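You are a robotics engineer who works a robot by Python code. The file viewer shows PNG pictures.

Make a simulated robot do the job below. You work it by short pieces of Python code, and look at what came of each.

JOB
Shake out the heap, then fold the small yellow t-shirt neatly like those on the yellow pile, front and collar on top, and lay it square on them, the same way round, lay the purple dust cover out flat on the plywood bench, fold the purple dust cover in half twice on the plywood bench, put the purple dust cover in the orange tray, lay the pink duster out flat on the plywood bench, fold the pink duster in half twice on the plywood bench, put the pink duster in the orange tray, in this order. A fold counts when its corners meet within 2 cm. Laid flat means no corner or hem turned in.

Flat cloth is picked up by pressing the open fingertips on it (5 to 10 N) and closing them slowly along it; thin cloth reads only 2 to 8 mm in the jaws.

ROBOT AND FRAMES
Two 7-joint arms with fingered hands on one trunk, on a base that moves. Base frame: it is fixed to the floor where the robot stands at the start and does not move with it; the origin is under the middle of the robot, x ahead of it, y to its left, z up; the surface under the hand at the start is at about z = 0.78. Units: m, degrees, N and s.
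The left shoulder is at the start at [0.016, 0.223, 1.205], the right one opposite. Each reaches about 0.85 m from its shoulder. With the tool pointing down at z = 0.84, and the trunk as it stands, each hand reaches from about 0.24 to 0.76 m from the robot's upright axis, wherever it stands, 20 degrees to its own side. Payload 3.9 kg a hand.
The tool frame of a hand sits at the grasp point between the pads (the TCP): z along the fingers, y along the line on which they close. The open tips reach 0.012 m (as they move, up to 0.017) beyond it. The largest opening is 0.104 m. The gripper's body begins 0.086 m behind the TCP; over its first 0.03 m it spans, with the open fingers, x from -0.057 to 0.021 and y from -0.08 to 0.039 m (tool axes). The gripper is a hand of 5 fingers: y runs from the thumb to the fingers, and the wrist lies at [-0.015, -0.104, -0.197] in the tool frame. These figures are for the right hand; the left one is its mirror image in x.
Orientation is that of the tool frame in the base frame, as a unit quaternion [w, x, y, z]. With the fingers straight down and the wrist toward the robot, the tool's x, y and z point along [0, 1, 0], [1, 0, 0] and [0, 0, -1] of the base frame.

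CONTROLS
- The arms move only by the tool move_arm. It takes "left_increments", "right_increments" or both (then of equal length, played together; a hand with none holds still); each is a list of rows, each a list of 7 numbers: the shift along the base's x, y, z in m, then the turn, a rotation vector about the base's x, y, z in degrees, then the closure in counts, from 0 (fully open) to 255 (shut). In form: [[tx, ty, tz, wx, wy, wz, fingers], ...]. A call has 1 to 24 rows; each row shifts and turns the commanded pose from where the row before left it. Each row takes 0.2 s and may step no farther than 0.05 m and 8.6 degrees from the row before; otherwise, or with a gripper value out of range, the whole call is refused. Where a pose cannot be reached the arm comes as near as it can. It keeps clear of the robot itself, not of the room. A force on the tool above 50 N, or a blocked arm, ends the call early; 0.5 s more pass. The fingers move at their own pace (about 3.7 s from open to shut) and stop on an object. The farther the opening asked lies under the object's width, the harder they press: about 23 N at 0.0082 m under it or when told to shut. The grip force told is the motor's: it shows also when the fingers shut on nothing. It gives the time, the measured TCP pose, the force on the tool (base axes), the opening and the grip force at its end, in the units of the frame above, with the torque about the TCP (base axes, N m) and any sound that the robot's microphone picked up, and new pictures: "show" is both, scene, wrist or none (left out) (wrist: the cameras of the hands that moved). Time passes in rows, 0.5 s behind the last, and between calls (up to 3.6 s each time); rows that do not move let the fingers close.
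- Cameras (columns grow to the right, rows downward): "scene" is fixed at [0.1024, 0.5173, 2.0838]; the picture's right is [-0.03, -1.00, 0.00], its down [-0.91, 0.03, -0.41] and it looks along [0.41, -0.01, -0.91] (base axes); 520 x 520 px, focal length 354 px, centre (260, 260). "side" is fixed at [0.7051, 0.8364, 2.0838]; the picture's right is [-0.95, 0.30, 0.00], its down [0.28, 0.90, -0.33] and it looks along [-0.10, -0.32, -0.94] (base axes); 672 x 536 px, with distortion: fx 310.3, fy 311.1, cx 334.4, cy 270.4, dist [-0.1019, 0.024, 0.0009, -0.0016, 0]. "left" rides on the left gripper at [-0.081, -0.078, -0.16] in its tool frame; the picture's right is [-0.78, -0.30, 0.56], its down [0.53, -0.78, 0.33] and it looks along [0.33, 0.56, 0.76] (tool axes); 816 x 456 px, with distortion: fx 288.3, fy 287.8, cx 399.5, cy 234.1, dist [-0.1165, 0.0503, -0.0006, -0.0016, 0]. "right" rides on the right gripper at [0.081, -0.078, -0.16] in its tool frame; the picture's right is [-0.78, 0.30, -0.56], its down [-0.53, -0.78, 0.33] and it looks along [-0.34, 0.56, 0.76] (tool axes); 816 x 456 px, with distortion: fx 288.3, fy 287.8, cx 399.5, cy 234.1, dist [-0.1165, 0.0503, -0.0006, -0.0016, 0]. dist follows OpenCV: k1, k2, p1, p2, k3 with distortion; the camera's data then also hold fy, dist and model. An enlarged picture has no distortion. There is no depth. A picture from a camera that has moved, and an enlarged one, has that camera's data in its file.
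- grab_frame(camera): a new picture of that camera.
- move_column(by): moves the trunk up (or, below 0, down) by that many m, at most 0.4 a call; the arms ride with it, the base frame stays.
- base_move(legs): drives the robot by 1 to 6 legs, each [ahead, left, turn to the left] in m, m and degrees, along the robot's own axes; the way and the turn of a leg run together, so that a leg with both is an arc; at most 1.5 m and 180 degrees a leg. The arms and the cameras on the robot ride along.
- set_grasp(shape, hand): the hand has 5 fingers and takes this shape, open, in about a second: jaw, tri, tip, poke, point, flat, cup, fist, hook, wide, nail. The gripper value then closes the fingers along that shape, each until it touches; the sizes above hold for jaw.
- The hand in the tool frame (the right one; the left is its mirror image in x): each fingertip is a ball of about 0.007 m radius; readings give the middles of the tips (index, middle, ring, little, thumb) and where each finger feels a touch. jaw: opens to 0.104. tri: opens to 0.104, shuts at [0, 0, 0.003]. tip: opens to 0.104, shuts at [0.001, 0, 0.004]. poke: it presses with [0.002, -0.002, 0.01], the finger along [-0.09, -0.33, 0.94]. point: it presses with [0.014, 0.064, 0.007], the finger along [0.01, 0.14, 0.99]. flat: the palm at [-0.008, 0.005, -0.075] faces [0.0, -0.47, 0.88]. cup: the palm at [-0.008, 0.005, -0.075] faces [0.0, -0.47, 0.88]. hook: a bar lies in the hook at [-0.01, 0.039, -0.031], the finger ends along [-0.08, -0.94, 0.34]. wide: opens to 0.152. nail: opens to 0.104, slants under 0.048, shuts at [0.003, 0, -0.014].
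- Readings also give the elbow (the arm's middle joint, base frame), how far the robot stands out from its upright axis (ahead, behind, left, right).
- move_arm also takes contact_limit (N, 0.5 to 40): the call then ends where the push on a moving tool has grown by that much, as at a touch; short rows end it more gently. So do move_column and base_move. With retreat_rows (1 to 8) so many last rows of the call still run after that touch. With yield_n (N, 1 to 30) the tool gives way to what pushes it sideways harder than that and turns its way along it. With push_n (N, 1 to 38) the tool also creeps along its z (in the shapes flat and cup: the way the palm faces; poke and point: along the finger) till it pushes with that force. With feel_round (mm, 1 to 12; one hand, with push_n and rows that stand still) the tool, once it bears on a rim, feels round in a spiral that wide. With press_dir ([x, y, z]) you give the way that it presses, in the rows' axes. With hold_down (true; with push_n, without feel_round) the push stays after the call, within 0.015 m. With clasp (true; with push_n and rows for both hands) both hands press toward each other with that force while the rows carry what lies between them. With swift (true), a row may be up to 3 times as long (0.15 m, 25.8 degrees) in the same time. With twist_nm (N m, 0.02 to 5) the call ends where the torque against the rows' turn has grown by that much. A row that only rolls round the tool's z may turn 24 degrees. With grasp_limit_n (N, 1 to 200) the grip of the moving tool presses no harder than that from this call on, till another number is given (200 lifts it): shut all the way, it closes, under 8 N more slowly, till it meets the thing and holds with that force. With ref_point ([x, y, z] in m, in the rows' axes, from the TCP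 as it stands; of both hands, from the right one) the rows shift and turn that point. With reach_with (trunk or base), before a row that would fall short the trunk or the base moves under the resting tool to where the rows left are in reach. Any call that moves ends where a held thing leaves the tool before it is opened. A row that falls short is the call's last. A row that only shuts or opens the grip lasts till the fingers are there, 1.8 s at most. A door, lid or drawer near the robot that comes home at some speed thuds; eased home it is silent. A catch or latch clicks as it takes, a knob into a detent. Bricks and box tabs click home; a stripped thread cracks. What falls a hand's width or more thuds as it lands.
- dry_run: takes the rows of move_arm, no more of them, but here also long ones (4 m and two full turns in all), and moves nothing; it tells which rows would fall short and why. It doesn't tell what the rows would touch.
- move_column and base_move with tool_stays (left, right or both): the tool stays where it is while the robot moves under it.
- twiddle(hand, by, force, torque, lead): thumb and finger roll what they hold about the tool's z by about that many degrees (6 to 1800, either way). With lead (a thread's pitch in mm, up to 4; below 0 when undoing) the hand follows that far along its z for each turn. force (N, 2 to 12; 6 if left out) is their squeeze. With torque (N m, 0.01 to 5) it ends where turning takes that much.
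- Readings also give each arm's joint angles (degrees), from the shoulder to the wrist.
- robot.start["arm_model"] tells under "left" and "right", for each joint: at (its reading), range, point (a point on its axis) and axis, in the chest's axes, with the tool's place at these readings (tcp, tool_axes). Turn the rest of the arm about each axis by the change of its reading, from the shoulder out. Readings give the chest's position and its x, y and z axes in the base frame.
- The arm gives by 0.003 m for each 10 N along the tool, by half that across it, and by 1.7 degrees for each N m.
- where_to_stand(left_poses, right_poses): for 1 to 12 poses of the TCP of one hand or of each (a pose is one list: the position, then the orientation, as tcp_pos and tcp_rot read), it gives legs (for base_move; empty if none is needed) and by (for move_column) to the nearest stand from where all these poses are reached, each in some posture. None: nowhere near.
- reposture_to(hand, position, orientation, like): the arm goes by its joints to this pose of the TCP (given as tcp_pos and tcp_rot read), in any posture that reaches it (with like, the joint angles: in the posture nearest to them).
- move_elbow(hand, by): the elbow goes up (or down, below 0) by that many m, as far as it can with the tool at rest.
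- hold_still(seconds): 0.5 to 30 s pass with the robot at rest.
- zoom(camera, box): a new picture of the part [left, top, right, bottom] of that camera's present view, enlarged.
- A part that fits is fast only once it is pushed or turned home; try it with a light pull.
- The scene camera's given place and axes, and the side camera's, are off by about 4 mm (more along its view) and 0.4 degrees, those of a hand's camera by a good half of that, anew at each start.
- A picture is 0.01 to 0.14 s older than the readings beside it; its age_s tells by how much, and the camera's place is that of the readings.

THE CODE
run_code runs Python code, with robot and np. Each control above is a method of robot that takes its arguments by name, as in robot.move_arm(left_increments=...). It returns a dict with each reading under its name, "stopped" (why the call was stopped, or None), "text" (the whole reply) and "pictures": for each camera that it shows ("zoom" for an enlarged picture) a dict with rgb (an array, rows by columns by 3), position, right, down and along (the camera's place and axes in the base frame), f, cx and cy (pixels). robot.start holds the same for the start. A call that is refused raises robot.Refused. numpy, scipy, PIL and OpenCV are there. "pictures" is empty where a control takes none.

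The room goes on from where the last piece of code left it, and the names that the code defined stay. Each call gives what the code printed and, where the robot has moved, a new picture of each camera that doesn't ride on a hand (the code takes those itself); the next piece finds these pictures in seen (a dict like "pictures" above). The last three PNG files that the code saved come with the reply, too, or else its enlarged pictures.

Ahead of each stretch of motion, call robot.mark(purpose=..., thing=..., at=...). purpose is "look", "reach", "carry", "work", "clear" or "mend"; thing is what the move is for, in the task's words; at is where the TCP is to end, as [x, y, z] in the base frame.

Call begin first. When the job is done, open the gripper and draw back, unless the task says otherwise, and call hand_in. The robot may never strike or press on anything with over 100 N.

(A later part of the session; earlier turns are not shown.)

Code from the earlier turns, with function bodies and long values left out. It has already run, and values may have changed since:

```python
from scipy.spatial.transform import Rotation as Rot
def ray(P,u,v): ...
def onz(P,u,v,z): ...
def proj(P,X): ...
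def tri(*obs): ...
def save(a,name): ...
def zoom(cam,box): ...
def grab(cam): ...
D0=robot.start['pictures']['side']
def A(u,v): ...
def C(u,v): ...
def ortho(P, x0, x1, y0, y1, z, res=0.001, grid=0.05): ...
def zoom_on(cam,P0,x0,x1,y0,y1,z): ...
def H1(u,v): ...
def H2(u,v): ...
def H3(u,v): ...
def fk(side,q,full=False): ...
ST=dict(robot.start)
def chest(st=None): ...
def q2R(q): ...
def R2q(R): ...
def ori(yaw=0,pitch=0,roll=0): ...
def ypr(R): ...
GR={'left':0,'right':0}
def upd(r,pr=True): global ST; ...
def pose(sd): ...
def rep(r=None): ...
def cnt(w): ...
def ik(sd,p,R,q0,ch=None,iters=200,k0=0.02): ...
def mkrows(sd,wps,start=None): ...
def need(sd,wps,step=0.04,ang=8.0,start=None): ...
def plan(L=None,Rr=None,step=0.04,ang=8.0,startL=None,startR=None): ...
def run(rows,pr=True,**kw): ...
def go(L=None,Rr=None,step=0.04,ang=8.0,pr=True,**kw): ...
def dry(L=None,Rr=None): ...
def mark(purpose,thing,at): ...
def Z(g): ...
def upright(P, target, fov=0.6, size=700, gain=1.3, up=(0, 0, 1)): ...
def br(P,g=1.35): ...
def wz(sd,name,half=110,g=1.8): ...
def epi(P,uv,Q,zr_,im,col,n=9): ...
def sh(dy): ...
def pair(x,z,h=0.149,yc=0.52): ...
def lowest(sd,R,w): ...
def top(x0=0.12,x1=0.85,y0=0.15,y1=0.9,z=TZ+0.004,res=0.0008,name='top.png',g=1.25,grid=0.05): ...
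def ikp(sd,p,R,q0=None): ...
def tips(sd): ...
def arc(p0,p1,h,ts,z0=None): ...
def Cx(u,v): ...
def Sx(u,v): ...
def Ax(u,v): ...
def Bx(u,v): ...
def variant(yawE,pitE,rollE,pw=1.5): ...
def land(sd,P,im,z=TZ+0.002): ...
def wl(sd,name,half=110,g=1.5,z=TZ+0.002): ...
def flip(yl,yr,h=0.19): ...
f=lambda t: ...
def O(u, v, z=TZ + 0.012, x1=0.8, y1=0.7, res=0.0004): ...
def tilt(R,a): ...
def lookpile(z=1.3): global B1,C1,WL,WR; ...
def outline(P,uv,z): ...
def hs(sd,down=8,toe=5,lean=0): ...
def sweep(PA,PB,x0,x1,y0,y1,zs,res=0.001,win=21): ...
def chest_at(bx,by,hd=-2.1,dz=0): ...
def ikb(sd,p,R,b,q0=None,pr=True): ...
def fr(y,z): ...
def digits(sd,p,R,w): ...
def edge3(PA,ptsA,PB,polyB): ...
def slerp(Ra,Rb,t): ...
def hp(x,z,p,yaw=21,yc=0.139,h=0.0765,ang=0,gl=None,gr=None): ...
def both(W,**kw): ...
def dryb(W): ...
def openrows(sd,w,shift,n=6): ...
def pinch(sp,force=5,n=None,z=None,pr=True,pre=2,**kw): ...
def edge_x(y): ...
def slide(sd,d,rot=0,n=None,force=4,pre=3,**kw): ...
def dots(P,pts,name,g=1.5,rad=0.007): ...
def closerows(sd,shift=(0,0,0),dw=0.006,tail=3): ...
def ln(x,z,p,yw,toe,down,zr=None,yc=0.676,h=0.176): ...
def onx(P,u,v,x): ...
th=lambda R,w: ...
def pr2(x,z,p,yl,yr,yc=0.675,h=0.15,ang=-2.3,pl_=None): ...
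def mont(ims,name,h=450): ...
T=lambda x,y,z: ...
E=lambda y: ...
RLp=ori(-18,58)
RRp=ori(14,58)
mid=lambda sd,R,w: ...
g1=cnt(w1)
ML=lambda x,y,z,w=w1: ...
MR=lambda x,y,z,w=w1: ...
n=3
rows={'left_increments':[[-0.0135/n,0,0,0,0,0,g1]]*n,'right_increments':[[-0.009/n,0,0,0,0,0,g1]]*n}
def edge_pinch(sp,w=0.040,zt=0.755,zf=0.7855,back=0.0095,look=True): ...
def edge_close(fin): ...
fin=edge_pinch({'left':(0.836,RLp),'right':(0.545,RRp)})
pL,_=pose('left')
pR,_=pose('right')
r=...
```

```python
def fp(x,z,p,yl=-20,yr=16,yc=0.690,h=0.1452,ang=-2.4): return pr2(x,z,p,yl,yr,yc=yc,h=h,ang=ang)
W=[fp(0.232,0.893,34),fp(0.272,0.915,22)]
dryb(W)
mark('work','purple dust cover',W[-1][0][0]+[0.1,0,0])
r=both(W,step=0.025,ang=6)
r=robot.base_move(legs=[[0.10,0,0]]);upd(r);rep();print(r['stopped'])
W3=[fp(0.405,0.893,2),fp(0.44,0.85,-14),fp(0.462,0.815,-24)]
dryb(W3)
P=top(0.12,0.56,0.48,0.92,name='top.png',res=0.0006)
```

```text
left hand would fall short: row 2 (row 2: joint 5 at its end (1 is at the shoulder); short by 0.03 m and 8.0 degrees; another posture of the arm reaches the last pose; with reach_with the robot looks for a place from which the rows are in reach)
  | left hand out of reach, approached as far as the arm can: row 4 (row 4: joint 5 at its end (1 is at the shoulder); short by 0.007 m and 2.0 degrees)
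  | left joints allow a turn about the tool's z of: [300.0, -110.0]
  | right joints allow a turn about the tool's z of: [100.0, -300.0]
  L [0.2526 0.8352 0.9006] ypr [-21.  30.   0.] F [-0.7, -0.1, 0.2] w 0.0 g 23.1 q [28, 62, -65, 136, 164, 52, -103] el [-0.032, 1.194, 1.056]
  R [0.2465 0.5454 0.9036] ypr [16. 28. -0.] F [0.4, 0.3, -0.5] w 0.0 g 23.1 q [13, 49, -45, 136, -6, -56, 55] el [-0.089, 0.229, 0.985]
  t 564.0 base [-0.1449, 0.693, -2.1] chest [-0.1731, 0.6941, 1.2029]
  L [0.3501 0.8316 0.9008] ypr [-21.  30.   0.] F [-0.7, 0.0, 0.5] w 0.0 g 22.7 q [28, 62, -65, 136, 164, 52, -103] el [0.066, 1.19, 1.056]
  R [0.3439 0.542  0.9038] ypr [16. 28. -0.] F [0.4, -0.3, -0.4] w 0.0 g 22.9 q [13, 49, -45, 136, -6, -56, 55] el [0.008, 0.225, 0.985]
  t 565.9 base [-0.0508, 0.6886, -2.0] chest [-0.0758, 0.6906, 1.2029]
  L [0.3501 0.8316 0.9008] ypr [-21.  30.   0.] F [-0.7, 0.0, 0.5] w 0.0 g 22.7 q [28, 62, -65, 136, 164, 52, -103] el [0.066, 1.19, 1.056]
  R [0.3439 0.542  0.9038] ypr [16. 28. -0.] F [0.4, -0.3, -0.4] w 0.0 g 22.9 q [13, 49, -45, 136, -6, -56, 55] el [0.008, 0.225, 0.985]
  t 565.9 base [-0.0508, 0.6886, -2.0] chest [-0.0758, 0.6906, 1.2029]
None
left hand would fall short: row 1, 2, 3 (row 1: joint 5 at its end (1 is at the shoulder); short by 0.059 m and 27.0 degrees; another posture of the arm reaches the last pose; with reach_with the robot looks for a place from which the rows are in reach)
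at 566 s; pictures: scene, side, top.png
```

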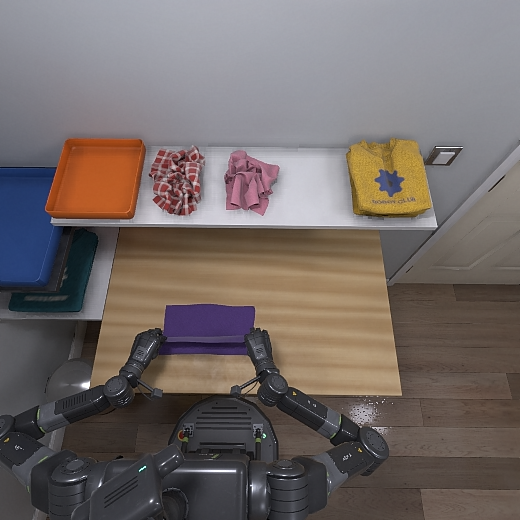

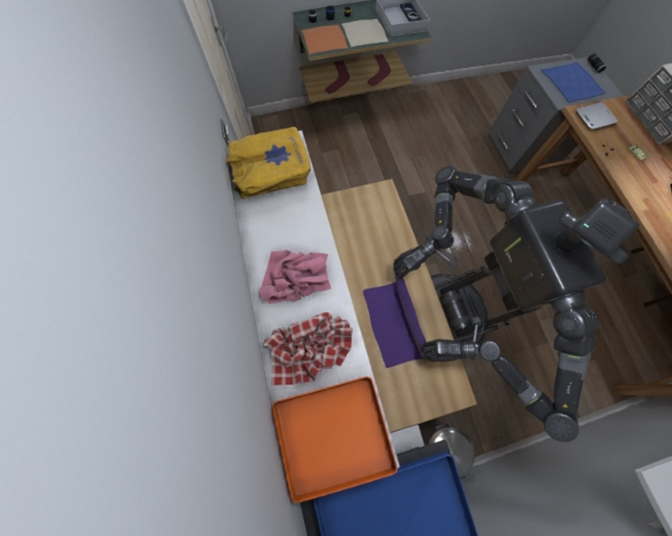

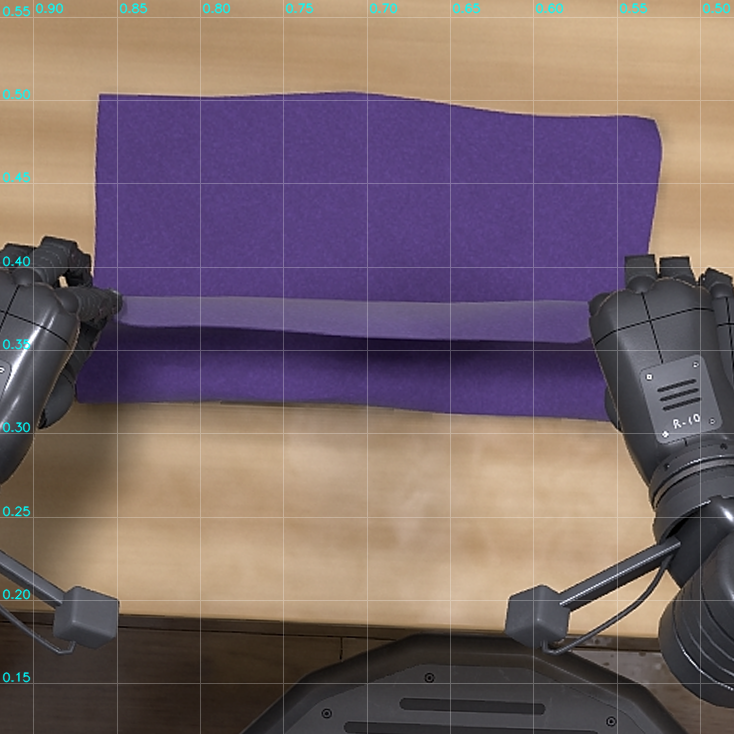

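```python
from scipy.optimize import least_squares
def chest_now(): return np.array(ST['chest position']),np.array(ST['chest axes']).T
def ik_el(sd,p,R,q0,elz,ch=None):
    c,A=ch or chest_now()
    def f(q):
        P,T,pts,_=fk(sd,q,True);P=c+A@P;T=A@T;el=c+A@pts[3]
        return np.r_[(P-p)*100,Rot.from_matrix(T@R.T).as_rotvec()*20,(el[2]-elz)*20]
    s=least_squares(f,np.array(q0,float));return s.x,np.abs(s.fun).max()
q0=ST['left_joint angles'];print(ik_el('left',*pose('left'),q0,1.056))
for (x,z,pt) in ((0.35,0.90,30),(0.41,0.893,5),(0.47,0.815,0),(0.47,0.815,-20)):
    for yw in (0,-20,-45,-70):
        s=''
        for elz in (0.98,1.06,1.14,1.22,1.28):
            q,e=ik_el('left',np.array([x,0.835,z]),ori(yw,pt),q0,elz)
            s+=f' | {elz}: {np.round(q[[0,2,4,5,6]]).astype(int).tolist()}'+('!' if e>0.05 else '')
        print(x,z,pt,yw,s)
```

```text
(array([  26.3096,   62.4884,  -63.8595,  135.4978,  163.6225,   51.1067, -103.5066]), np.float64(1.1657341758564144e-13))
0.35 0.9 30 0  | 0.98: [18, -58, 155, 79, -106] | 1.06: [50, -93, 160, 87, -85] | 1.14: [79, -125, 166, 94, -65] | 1.22: [98, -148, 176, 98, -42] | 1.28: [108, -164, 187, 97, -15]
0.35 0.9 30 -20  | 0.98: [-1, -31, 175, 47, -131] | 1.06: [27, -65, 163, 51, -102] | 1.14: [71, -115, 156, 59, -78] | 1.22: [100, -150, 153, 69, -55] | 1.28: [110, -168, 155, 80, -32]
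0.35 0.9 30 -45  | 0.98: [-4, -14, 238, 34, -194] | 1.06: [11, -39, 218, 18, -162] | 1.14: [58, -93, 158, 15, -92] | 1.22: [103, -147, 125, 29, -47] | 1.28: [115, -168, 120, 46, -30]
0.35 0.9 30 -70  | 0.98: [8, -15, 99, -53, -56] | 1.06: [23, -41, 118, -34, -65] | 1.14: [62, -91, 154, -21, -93] | 1.22: [102, -142, 215, -23, -145] | 1.28: [115, -166, 247, -38, -169]
0.41 0.893 5 0  | 0.98: [33, -44, 196, 88, -126] | 1.06: [52, -69, 204, 81, -109] | 1.14: [76, -97, 209, 74, -93] | 1.22: [97, -123, 212, 65, -77] | 1.28: [110, -140, 212, 57, -63]
0.41 0.893 5 -20  | 0.98: [28, -36, 210, 75, -150] | 1.06: [47, -62, 214, 65, -133] | 1.14: [73, -93, 215, 55, -116] | 1.22: [98, -124, 212, 46, -98] | 1.28: [112, -143, 205, 39, -79]
0.41 0.893 5 -45  | 0.98: [27, -28, 233, 70, -184] | 1.06: [45, -55, 239, 54, -172] | 1.14: [71, -89, 241, 39, -160] | 1.22: [99, -124, 237, 24, -144] | 1.28: [113, -145, 216, 14, -113]
0.41 0.893 5 -70  | 0.98: [32, -25, 252, 78, -216] | 1.06: [48, -53, 266, 59, -212] | 1.14: [72, -87, 279, 42, -213] | 1.22: [98, -123, 301, 26, -224] | 1.28: [113, -146, 162, -16, -76]
0.47 0.815 0 0  | 0.98: [37, -50, 199, 74, -130] | 1.06: [57, -79, 209, 66, -111] | 1.14: [79, -108, 214, 57, -93] | 1.22: [97, -136, 217, 45, -73] | 1.28: [108, -158, 212, 33, -46]
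0.47 0.815 0 -20  | 0.98: [35, -44, 212, 65, -155] | 1.06: [55, -75, 219, 53, -137] | 1.14: [78, -107, 221, 42, -118] | 1.22: [98, -137, 215, 29, -92] | 1.28: [109, -160, 189, 21, -45]
0.47 0.815 0 -45  | 0.98: [35, -38, 233, 63, -193] | 1.06: [54, -70, 245, 46, -180] | 1.14: [77, -105, 253, 29, -170] | 1.22: [98, -138, 257, 10, -154] | 1.28: [109, -166, 283, -13, -159]
0.47 0.815 0 -70  | 0.98: [38, -33, 68, -73, -48] | 1.06: [56, -68, 270, 53, -223] | 1.14: [78, -104, 114, -36, -49] | 1.22: [98, -141, 167, -22, -81] | 1.28: [107, -181, 250, -38, -134]!
0.47 0.815 -20 0  | 0.98: [42, -39, 211, 90, -146] | 1.06: [60, -71, 231, 76, -130] | 1.14: [79, -102, 246, 61, -120] | 1.22: [97, -132, 263, 43, -114] | 1.28: [108, -159, 288, 22, -118]
0.47 0.815 -20 -20  | 0.98: [42, -37, 216, 87, -167] | 1.06: [60, -70, 236, 72, -153] | 1.14: [79, -101, 252, 56, -144] | 1.22: [97, -133, 270, 38, -140] | 1.28: [108, -162, 308, 17, -156]
0.47 0.815 -20 -45  | 0.98: [42, -34, 222, 87, -195] | 1.06: [60, -69, 245, 70, -182] | 1.14: [79, -101, 263, 53, -177] | 1.22: [97, -134, 287, 34, -179] | 1.28: [108, -167, 353, 18, -221]
0.47 0.815 -20 -70  | 0.98: [43, -31, 225, 92, -223] | 1.06: [60, -68, 252, 73, -211] | 1.14: [79, -101, 274, 55, -209] | 1.22: [97, -136, 305, 37, -218] | 1.28: [108, -179, 392, 30, -273]!
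at 566 s; pictures: none, as the robot has not moved
```

```python
def LW(x,z,yw,pt,dy=0): return (np.array([x,0.835+dy,z]),ori(yw,pt),None)
cands={
 'a':[LW(0.355,0.905,-42,42,-0.004),LW(0.365,0.905,-62,44,-0.008),LW(0.385,0.90,-58,24,-0.007),LW(0.411,0.893,-38,5,-0.003),LW(0.446,0.85,-24,-12),LW(0.468,0.815,-20,-22)],
 'b':[LW(0.355,0.905,-40,38,-0.004),LW(0.365,0.905,-56,38,-0.008),LW(0.385,0.90,-52,20,-0.007),LW(0.411,0.893,-35,4,-0.003),LW(0.446,0.85,-24,-12),LW(0.468,0.815,-20,-22)],
 'c':[LW(0.355,0.905,-42,50,-0.004),LW(0.365,0.905,-68,48,-0.008),LW(0.385,0.90,-64,24,-0.007),LW(0.411,0.893,-38,5,-0.003),LW(0.446,0.85,-24,-12),LW(0.468,0.815,-20,-22)]}
for k,v in cands.items():
    print(k);dry(v,None)
```

```text
a
every row is in reach
b
every row is in reach
c
every row is in reach
at 566 s; pictures: scene, side
```

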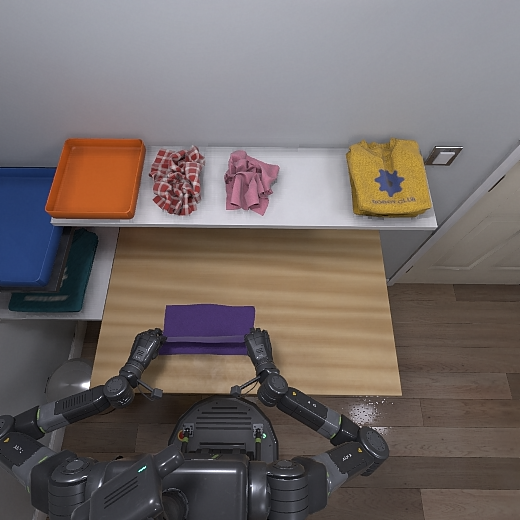

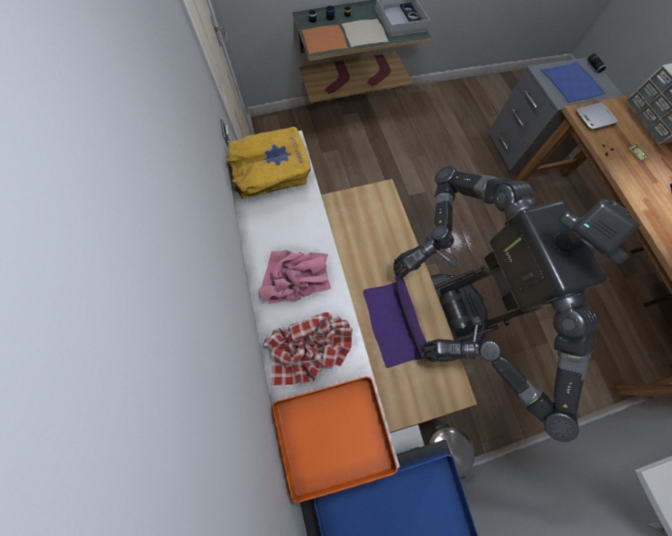

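```python
def RW(x,z,yw,pt,dy=0): return (np.array([x,0.545+dy,z]),ori(yw,pt),None)
WL=cands['b'][:4]
WR=[RW(0.346,0.905,16,26),RW(0.354,0.905,16,20),RW(0.373,0.90,16,12),RW(0.399,0.893,16,2)]
mark('work','purple dust cover',WL[-1][0])
r=go(WL,WR,step=0.02,ang=7)
print(r['stopped'],[l for l in r['text'].split('\n') if 'reach' in l])
W3=[fp(0.44,0.85,-14),fp(0.462,0.815,-24)]
dryb(W3)
P=top(0.26,0.56,0.48,0.92,name='top.png',res=0.0005)
```

```text
STOPPED: stopped in row 11 (left hand): the force on the tool passed its limit at 63 N (the readings are from after the stop); the commanded pose is now the measured one
  | left joints allow a turn about the tool's z of: [0.0, 0.0]
  | right joints allow a turn about the tool's z of: [80.0, -240.0]
  | stops so far: 1, the hardest at 63 N
  | stopped in row 11 (left hand): the force on the tool passed its limit at 63 N (the readings are from after the stop); the commanded pose is now the measured one
  L [0.3803 0.826  0.9005] ypr [-53.  24.  -0.] F [-1.0, 1.2, 1.5] w 0.0 g 22.4 q [36, 64, -57, 118, 70, -23, -8] el [0.082, 1.196, 1.079]
  R [0.3688 0.5456 0.9007] ypr [16. 14. -0.] F [0.3, -0.3, -0.2] w 0.0 g 22.8 q [28, 44, -47, 130, 17, -70, 46] el [0.072, 0.243, 0.991]
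  t 569.5 base [-0.0509, 0.6886, -2.0] chest [-0.075, 0.6907, 1.2022]
stopped in row 11 (left hand): the force on the tool passed its limit at 63 N (the readings are from after the stop); the commanded pose is now the measured one []
every row is in reach
at 570 s; hardest force stop 63 N; pictures: scene, side, top.png
```

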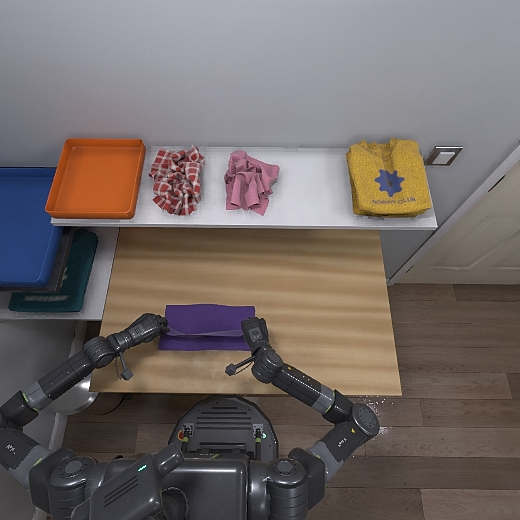

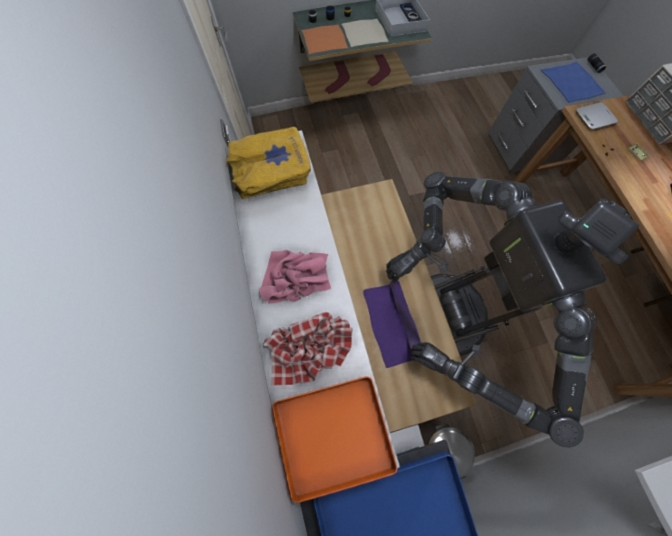

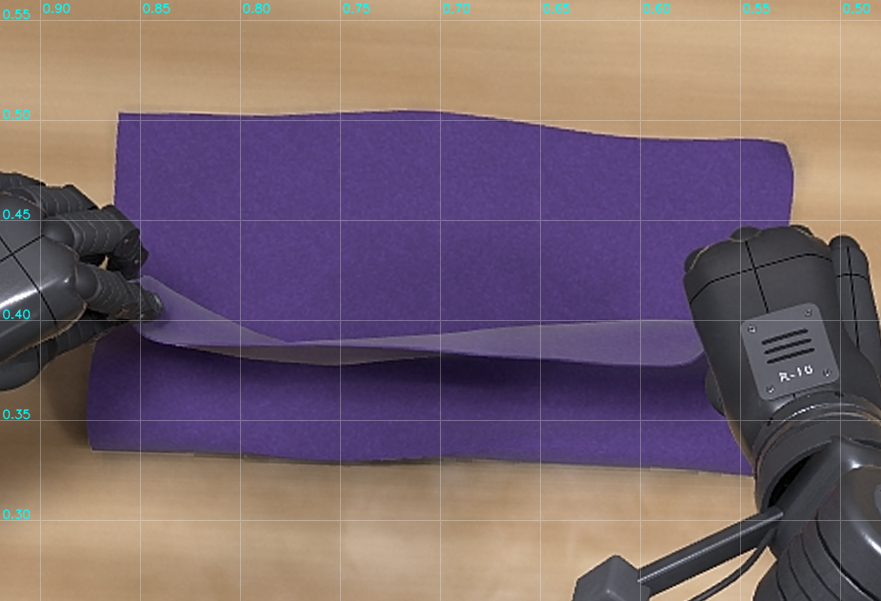

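```python
WL=[LW(0.393,0.898,-48,12,-0.006),LW(0.413,0.89,-35,2,-0.003),LW(0.446,0.85,-24,-12),LW(0.465,0.82,-20,-22)]
WR=[RW(0.381,0.898,16,8),RW(0.401,0.89,16,1),RW(0.434,0.85,16,-12),RW(0.452,0.82,16,-22)]
dry(WL,WR)
mark('work','purple dust cover',WL[-1][0])
r=go(WL,WR,step=0.018,ang=5)
print(r['stopped'])
P=top(0.26,0.56,0.48,0.92,name='top.png',res=0.0005)
ZL=wz('left','l.png',half=110,g=1.5);ZR=wz('right','r.png',half=110,g=1.7)
```

```text
every row is in reach
  | left joints allow a turn about the tool's z of: [80.0, -110.0]
  | right joints allow a turn about the tool's z of: [110.0, -80.0]
  | stops so far: 1, the hardest at 63 N
  L [0.466  0.8353 0.819 ] ypr [-20. -22.  -0.] F [0.4, -3.2, 0.9] w 0.0 g 22.8 q [55, 31, -61, 82, 52, -79, 24] el [0.218, 1.055, 1.037]
  R [0.4533 0.546  0.8194] ypr [ 16. -22.  -0.] F [0.1, 2.8, 0.0] w 0.0 g 23.1 q [50, 23, -53, 81, 44, -85, 24] el [0.193, 0.343, 1.01]
  t 576.4 base [-0.0508, 0.6886, -2.0] chest [-0.0722, 0.6905, 1.2022]
None
at 577 s; pictures: scene, side, top.png, l.png, r.png
```

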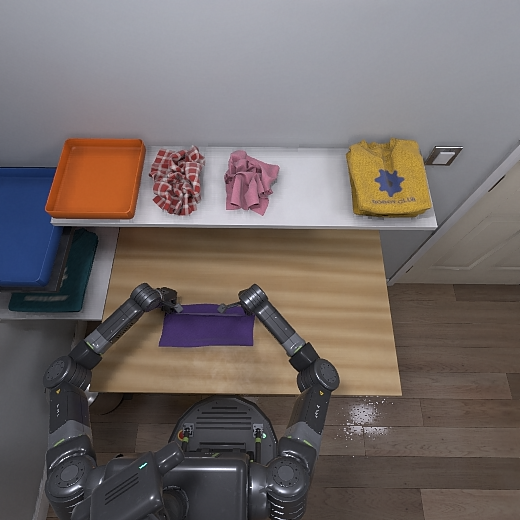

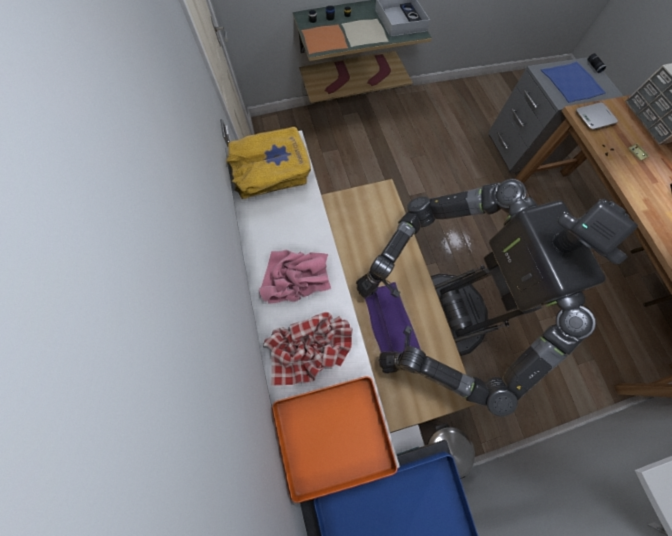

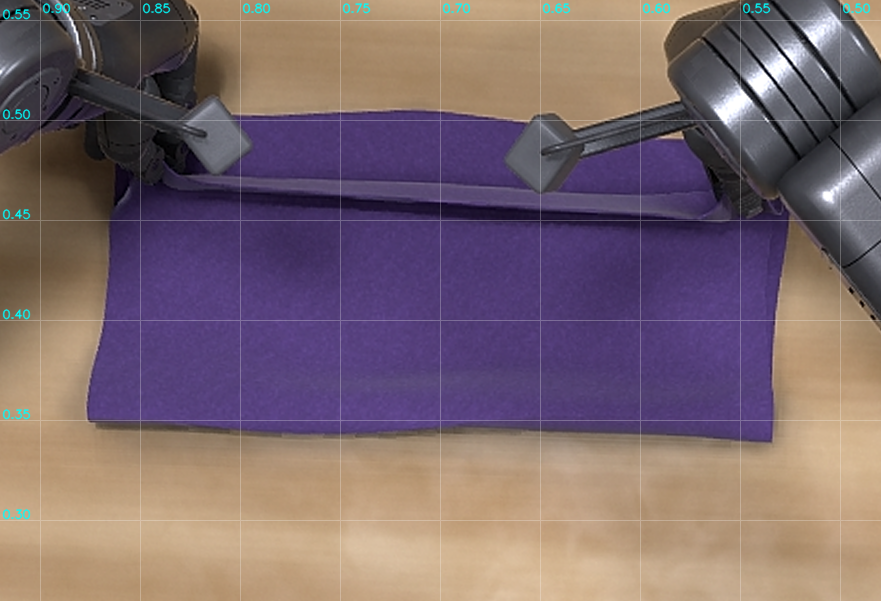

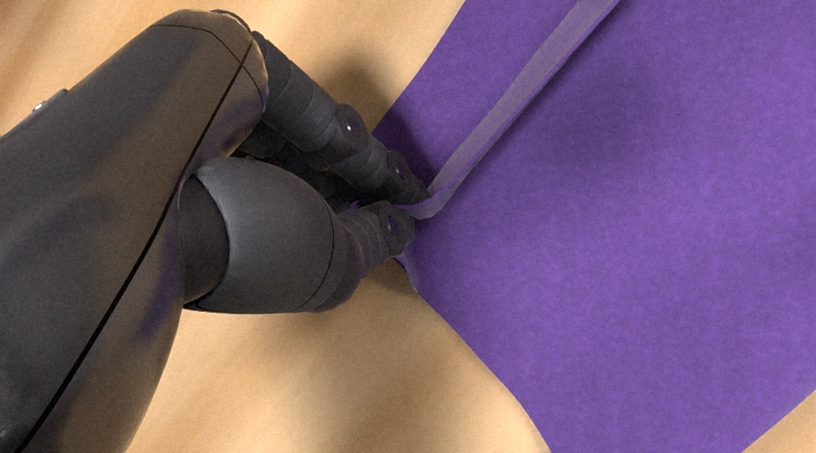

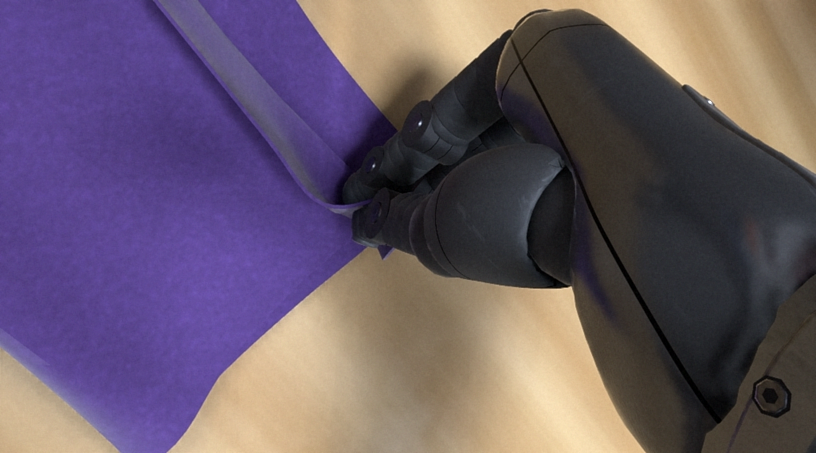

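```python
GL=zoom('left',[330,150,730,456]);GRr=zoom('right',[100,150,500,456])
save(br(GL,1.5),'l.png');save(br(GRr,1.8),'r.png')
Pd=zoom_on('side',D0,0.32,0.52,0.5,0.9,0.79);save(br(Pd,1.8),'d.png')
```

```text
at 577 s; pictures: l.png, r.png, d.png
```

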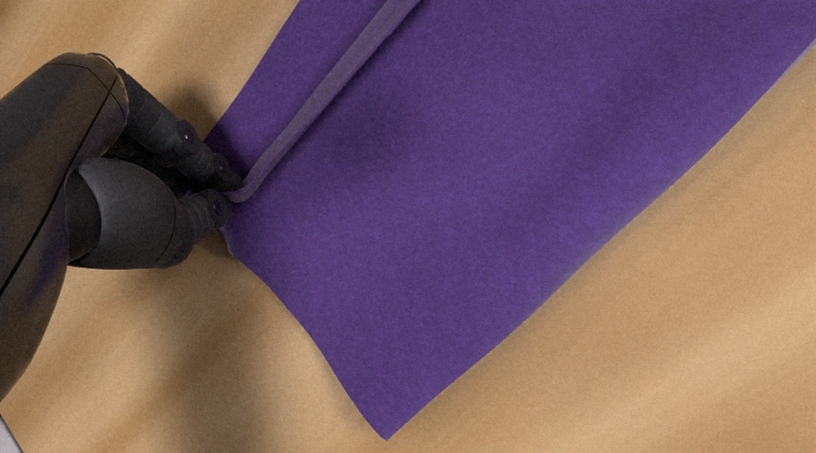

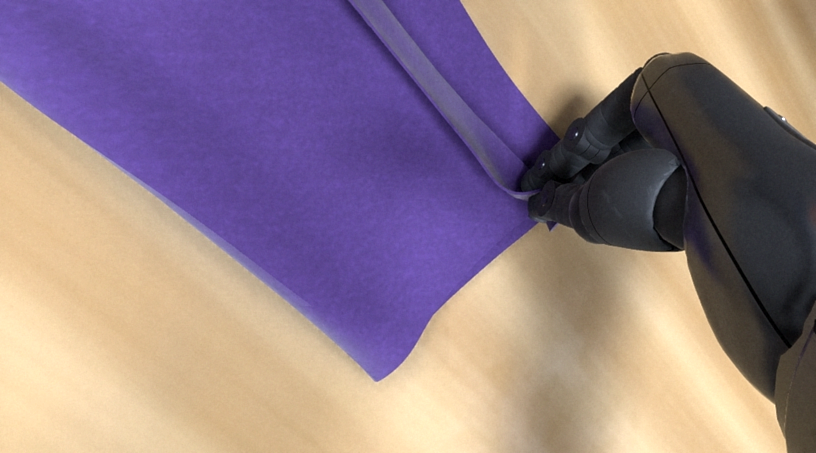

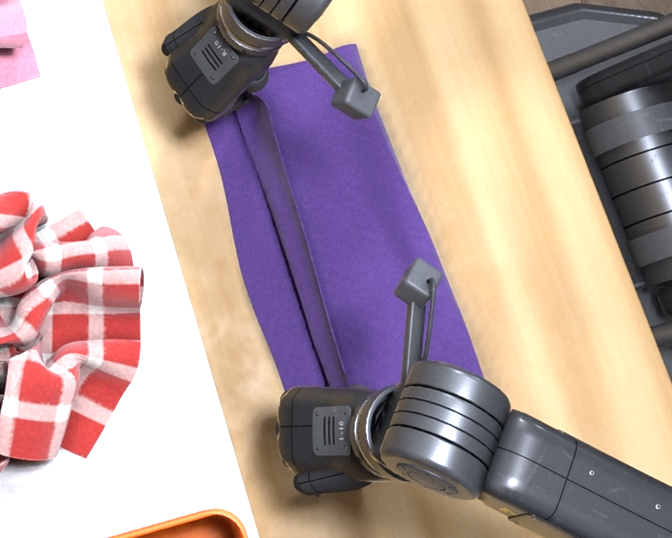

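```python
def F1(x,h,pt,yl=-20,yr=16):
    z=0.786+h
    return (np.array([x+0.0065,0.8295,z]),ori(yl,pt),None),(np.array([x-0.0065,0.5455,z]),ori(yr,pt),None)
W=[F1(0.44,0.055,-18),F1(0.345,0.145,-4),F1(0.312,0.152,2)]
W2=[F1(0.345,0.14,-4),F1(0.44,0.047,-18),F1(0.457,0.030,-24)]
dryb(W+W2)
mark('mend','purple dust cover',W[-1][0][0])
r=both(W,step=0.03,ang=5);print(r['stopped'])
P=top(0.26,0.56,0.48,0.92,name='top.png',res=0.0005)
Pd=zoom_on('side',D0,0.28,0.52,0.5,0.9,0.79);save(br(Pd,1.8),'d.png')
```

```text
every row is in reach
  | left joints allow a turn about the tool's z of: [240.0, -40.0]
  | right joints allow a turn about the tool's z of: [30.0, -240.0]
  | stops so far: 1, the hardest at 63 N
  L [0.3171 0.8295 0.9394] ypr [-20.   3.   0.] F [0.1, 0.1, 0.0] w 0.0 g 23.4 q [44, 54, -55, 140, 36, -82, 54] el [0.129, 1.163, 1.059]
  R [0.3043 0.5443 0.939 ] ypr [16.  2.  0.] F [-0.2, 0.0, -0.4] w 0.0 g 22.7 q [36, 45, -46, 140, 33, -91, 49] el [0.1, 0.241, 1.011]
  t 579.5 base [-0.0509, 0.6886, -2.0] chest [-0.075, 0.6905, 1.2023]
None
at 580 s; pictures: scene, side, top.png, d.png
```

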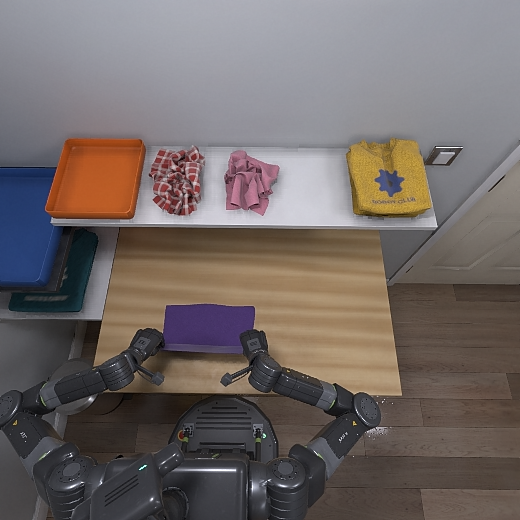

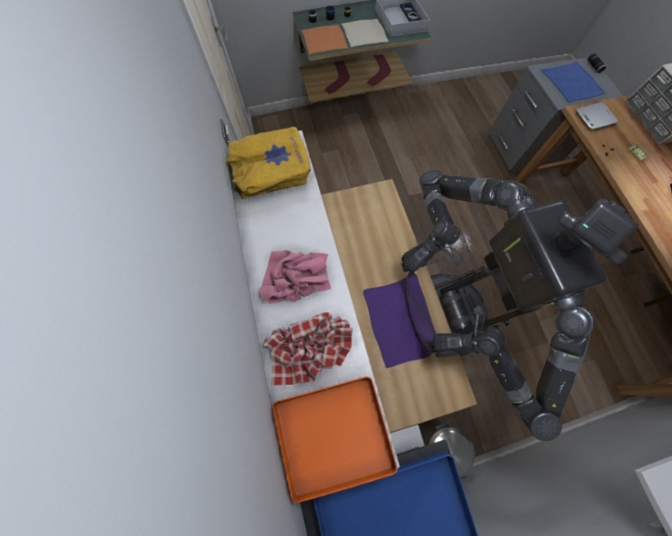

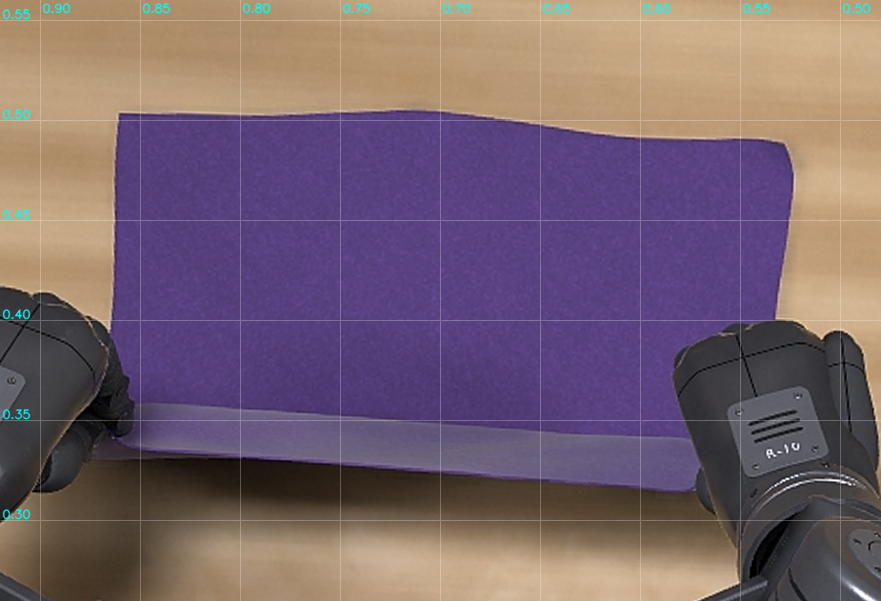

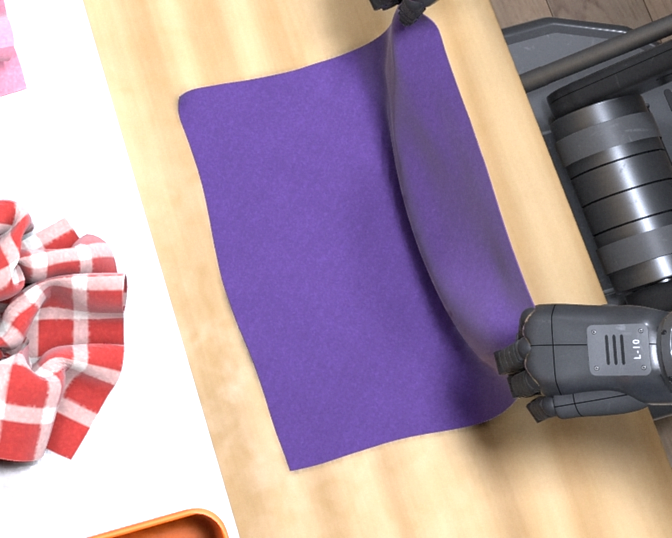

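```python
W2=[F1(0.345,0.139,-8),F1(0.43,0.056,-24),F1(0.456,0.030,-30)]
dryb(W2)
mark('work','purple dust cover',W2[-1][0][0])
r=both(W2,step=0.022,ang=5);print(r['stopped'])
P=top(0.26,0.56,0.48,0.92,name='top.png',res=0.0005)
Pd=zoom_on('side',D0,0.32,0.52,0.5,0.9,0.79);save(br(Pd,1.8),'d.png')
GL=zoom('left',[330,150,730,456]);GRr=zoom('right',[100,150,500,456]);mont([br(GL,1.5),br(GRr,1.8)],'lr.png',420)
```

```text
every row is in reach
  | left joints allow a turn about the tool's z of: [60.0, -100.0]
  | right joints allow a turn about the tool's z of: [90.0, -60.0]
  | stops so far: 1, the hardest at 63 N
  L [0.463  0.8294 0.816 ] ypr [-20. -30.  -0.] F [0.0, -1.3, -0.1] w 0.0 g 22.6 q [58, 25, -62, 72, 55, -85, 21] el [0.236, 1.027, 1.043]
  R [0.45   0.5456 0.8156] ypr [ 16. -30.  -0.] F [0.0, 1.5, 0.4] w 0.0 g 23.2 q [54, 19, -54, 72, 47, -90, 21] el [0.21, 0.363, 1.019]
  t 582.6 base [-0.0509, 0.6886, -2.0] chest [-0.0727, 0.6904, 1.2024]
None
at 583 s; pictures: scene, side, top.png, d.png, lr.png
```

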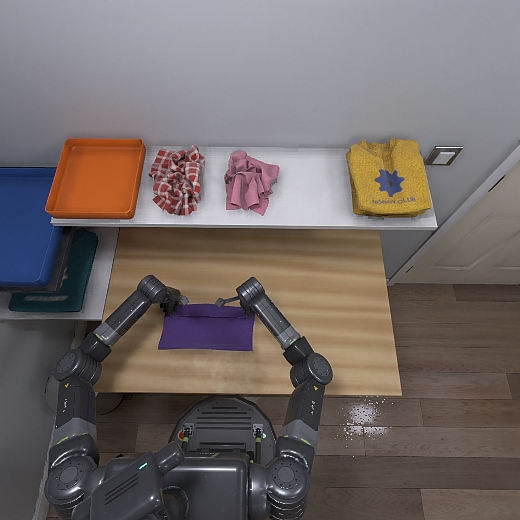

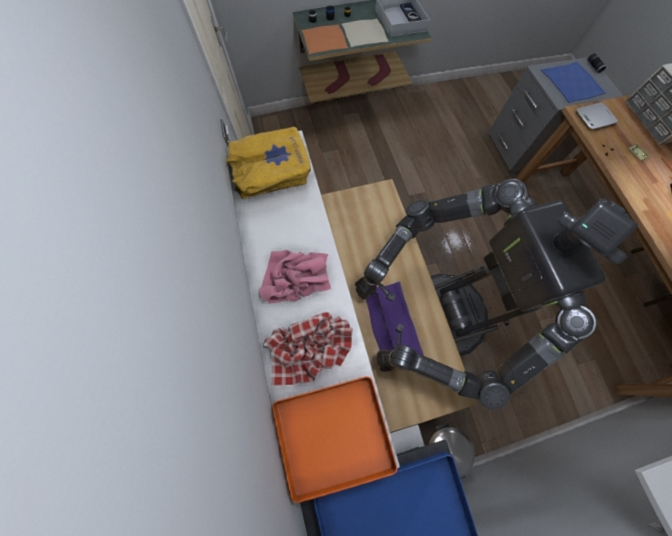

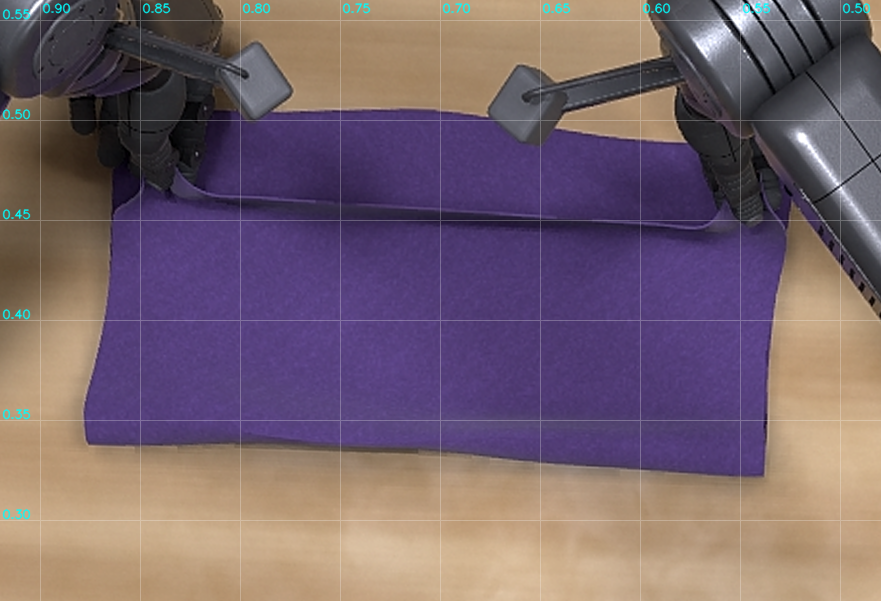

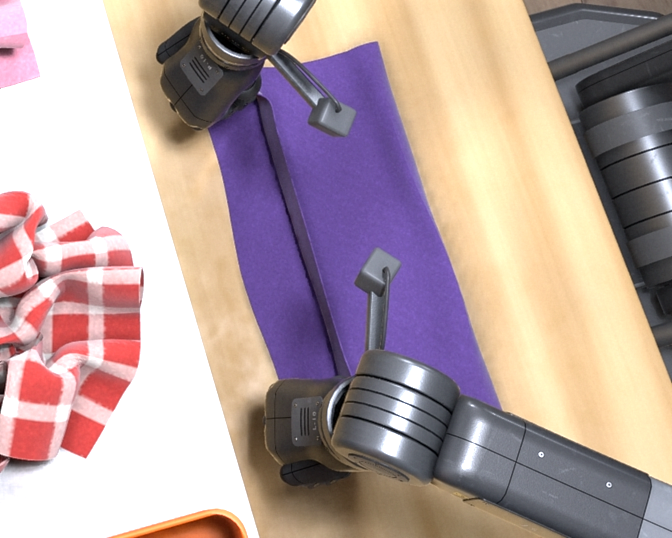

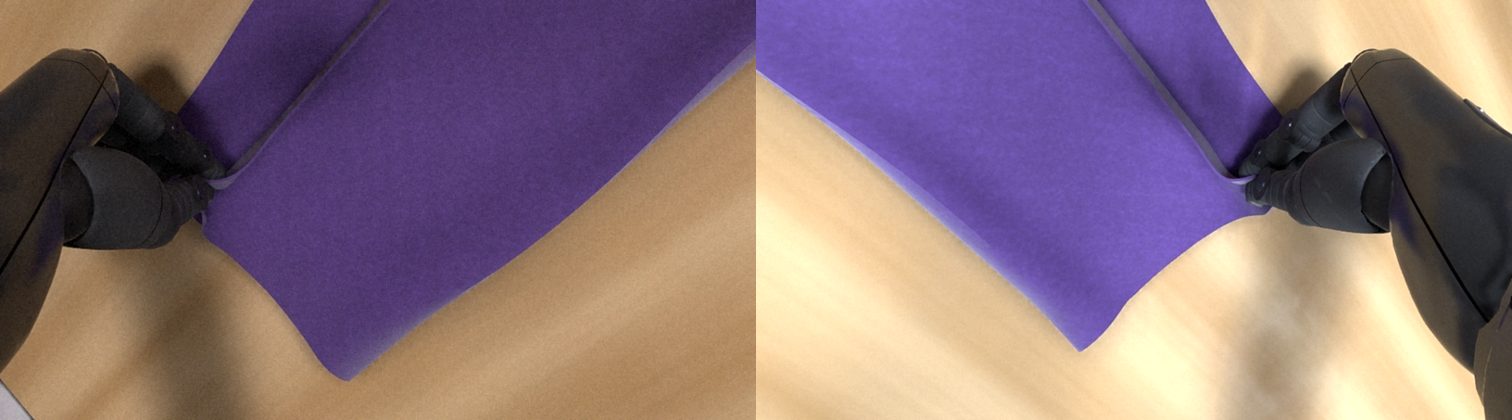

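```python
WL=[(np.array([0.481,0.8275,0.802]),ori(-18,-32),None,4)];WR=[(np.array([0.467,0.5475,0.802]),ori(14,-32),None,4)]
digits('left',WL[0][0],WL[0][1],0.0)
mark('work','purple dust cover',WL[0][0])
r=go(WL,WR);print(r['stopped'])
P=top(0.30,0.56,0.48,0.92,name='top.png',res=0.0005)
Pd=zoom_on('side',D0,0.32,0.52,0.5,0.9,0.79);save(br(Pd,1.8),'d.png')
GL=zoom('left',[330,150,730,456]);GRr=zoom('right',[100,150,500,456]);mont([br(GL,1.5),br(GRr,1.8)],'lr.png',420)
```

```text
idx [0.483 0.821 0.795]   mid [0.488 0.837 0.795]   ring [0.495 0.852 0.798]   lit [0.507 0.864 0.81 ]   th [0.474 0.83  0.803]   ringPIP [0.537 0.842 0.819]   litPIP [0.544 0.855 0.829]   thIP [0.465 0.833 0.839]   thB [0.457 0.835 0.877]   wrist [0.501 0.837 1.024]   cam [0.474 0.745 0.979]
  | left joints allow a turn about the tool's z of: [50.0, -80.0]
  | right joints allow a turn about the tool's z of: [80.0, -50.0]
  | stops so far: 1, the hardest at 63 N
  L [0.4803 0.8284 0.8018] ypr [-18. -32.  -0.] F [0.0, 0.1, 1.4] w 0.0 g 23.2 q [59, 21, -62, 63, 55, -84, 19] el [0.245, 1.005, 1.044]
  R [0.466 0.546 0.802] ypr [ 14. -32.   0.] F [-0.1, 0.0, 1.1] w 0.0 g 23.5 q [55, 16, -54, 63, 47, -88, 19] el [0.22, 0.383, 1.024]
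  t 584.7 base [-0.0509, 0.6886, -2.0] chest [-0.0724, 0.6904, 1.2023]
None
at 585 s; pictures: scene, side, top.png, d.png, lr.png
```

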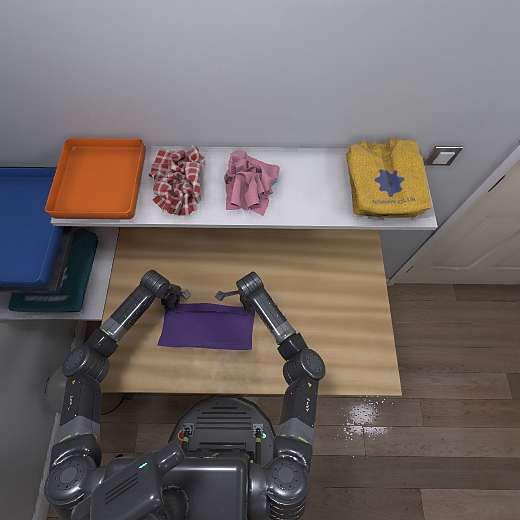

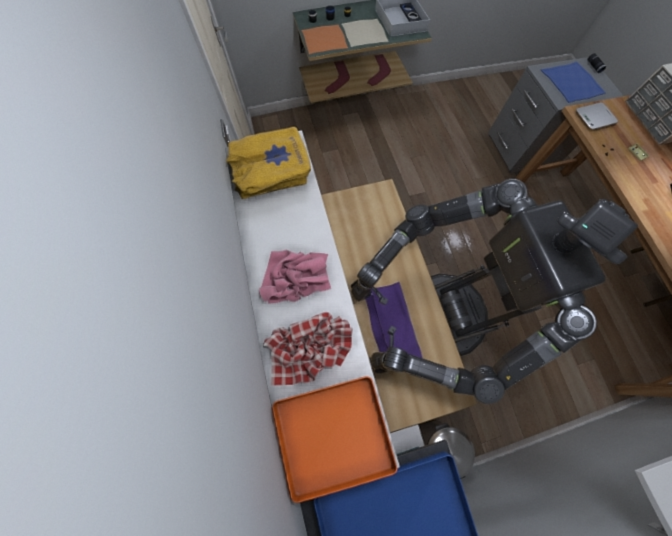

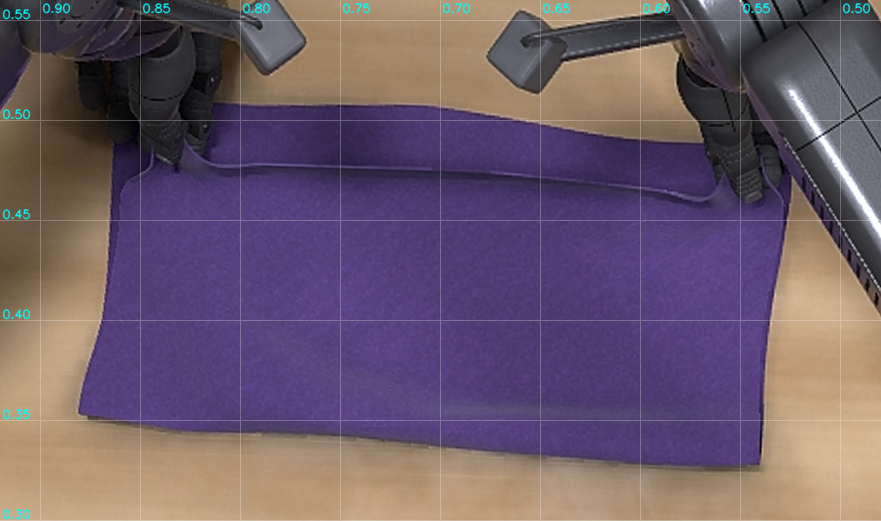

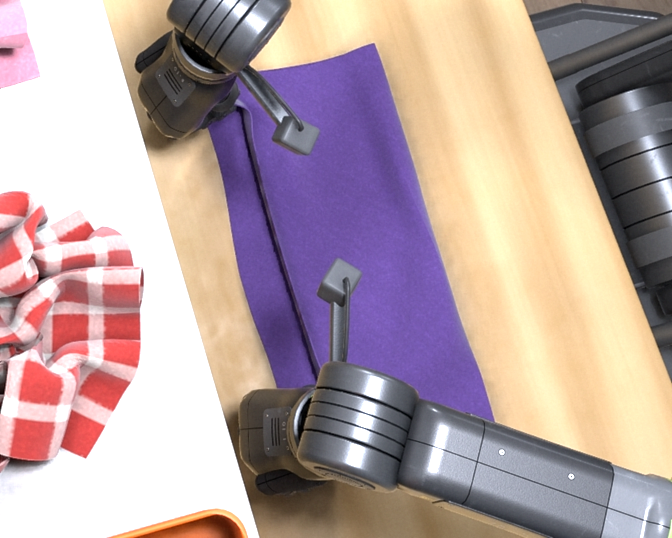

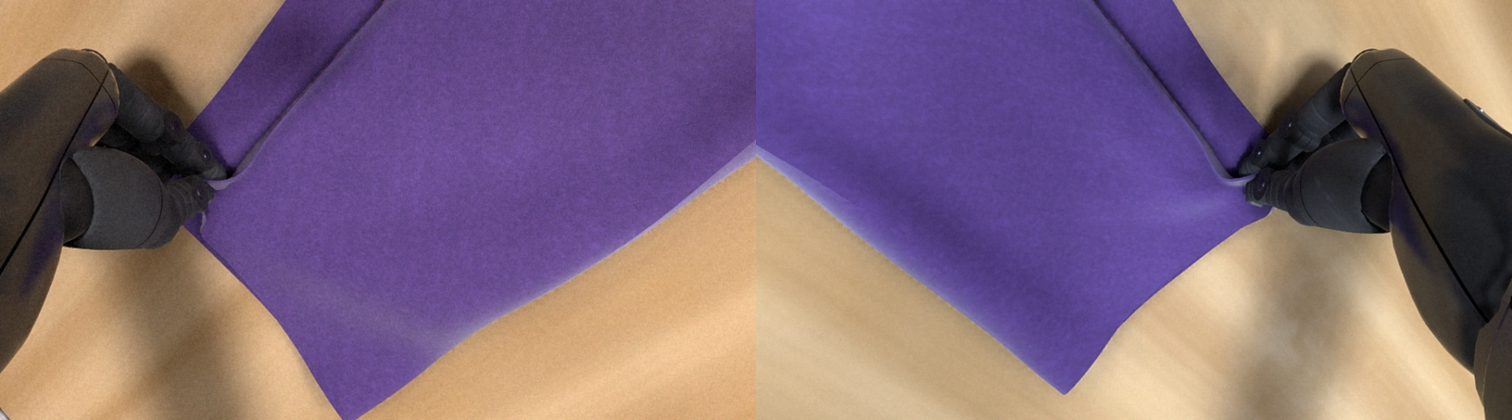

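```python
pL,RL=pose('left');pR,RR=pose('right');g=cnt(0.030)
WL=[(pL+[0.002,0,0.010],None,g,6),(pL+[0.016,0.002,0.012],None,g,3),(pL+[0.026,0.012,0.03],ori(-18,-24),g,2),(pL+[0.02,0.04,0.07],ori(-22,-8),g,3)]
WR=[(pR+[0.002,0,0.010],None,g,6),(pR+[0.016,-0.002,0.012],None,g,3),(pR+[0.026,-0.012,0.03],ori(14,-24),g,2),(pR+[0.02,-0.04,0.07],ori(18,-8),g,3)]
dry([w[:3] for w in WL],[w[:3] for w in WR])
mark('clear','purple dust cover',WL[-1][0])
r=go(WL,WR);print(r['stopped'])
P=top(0.30,0.56,0.48,0.92,name='top.png',res=0.0005)
Pd=zoom_on('side',D0,0.32,0.52,0.5,0.9,0.79);save(br(Pd,1.8),'d.png')
GL=zoom('left',[330,150,730,456]);GRr=zoom('right',[100,150,500,456]);mont([br(GL,1.5),br(GRr,1.8)],'lr.png',420)
```

```text
every row is in reach
  | left joints allow a turn about the tool's z of: [90.0, -140.0]
  | right joints allow a turn about the tool's z of: [140.0, -100.0]
  | stops so far: 1, the hardest at 63 N
  L [0.5005 0.8684 0.8713] ypr [-22.  -8.   0.] F [-0.1, 0.2, 0.1] w 0.03 g 0.1 q [55, 39, -56, 89, 52, -70, 21] el [0.199, 1.098, 1.054]
  R [0.4864 0.5059 0.8721] ypr [18. -8. -0.] F [-0.1, -0.3, 0.2] w 0.0317 g 0.0 q [50, 32, -49, 90, 45, -76, 21] el [0.175, 0.296, 1.024]
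  t 587.9 base [-0.0509, 0.6886, -2.0] chest [-0.073, 0.6904, 1.2019]
None
at 588 s; pictures: scene, side, top.png, d.png, lr.png
```

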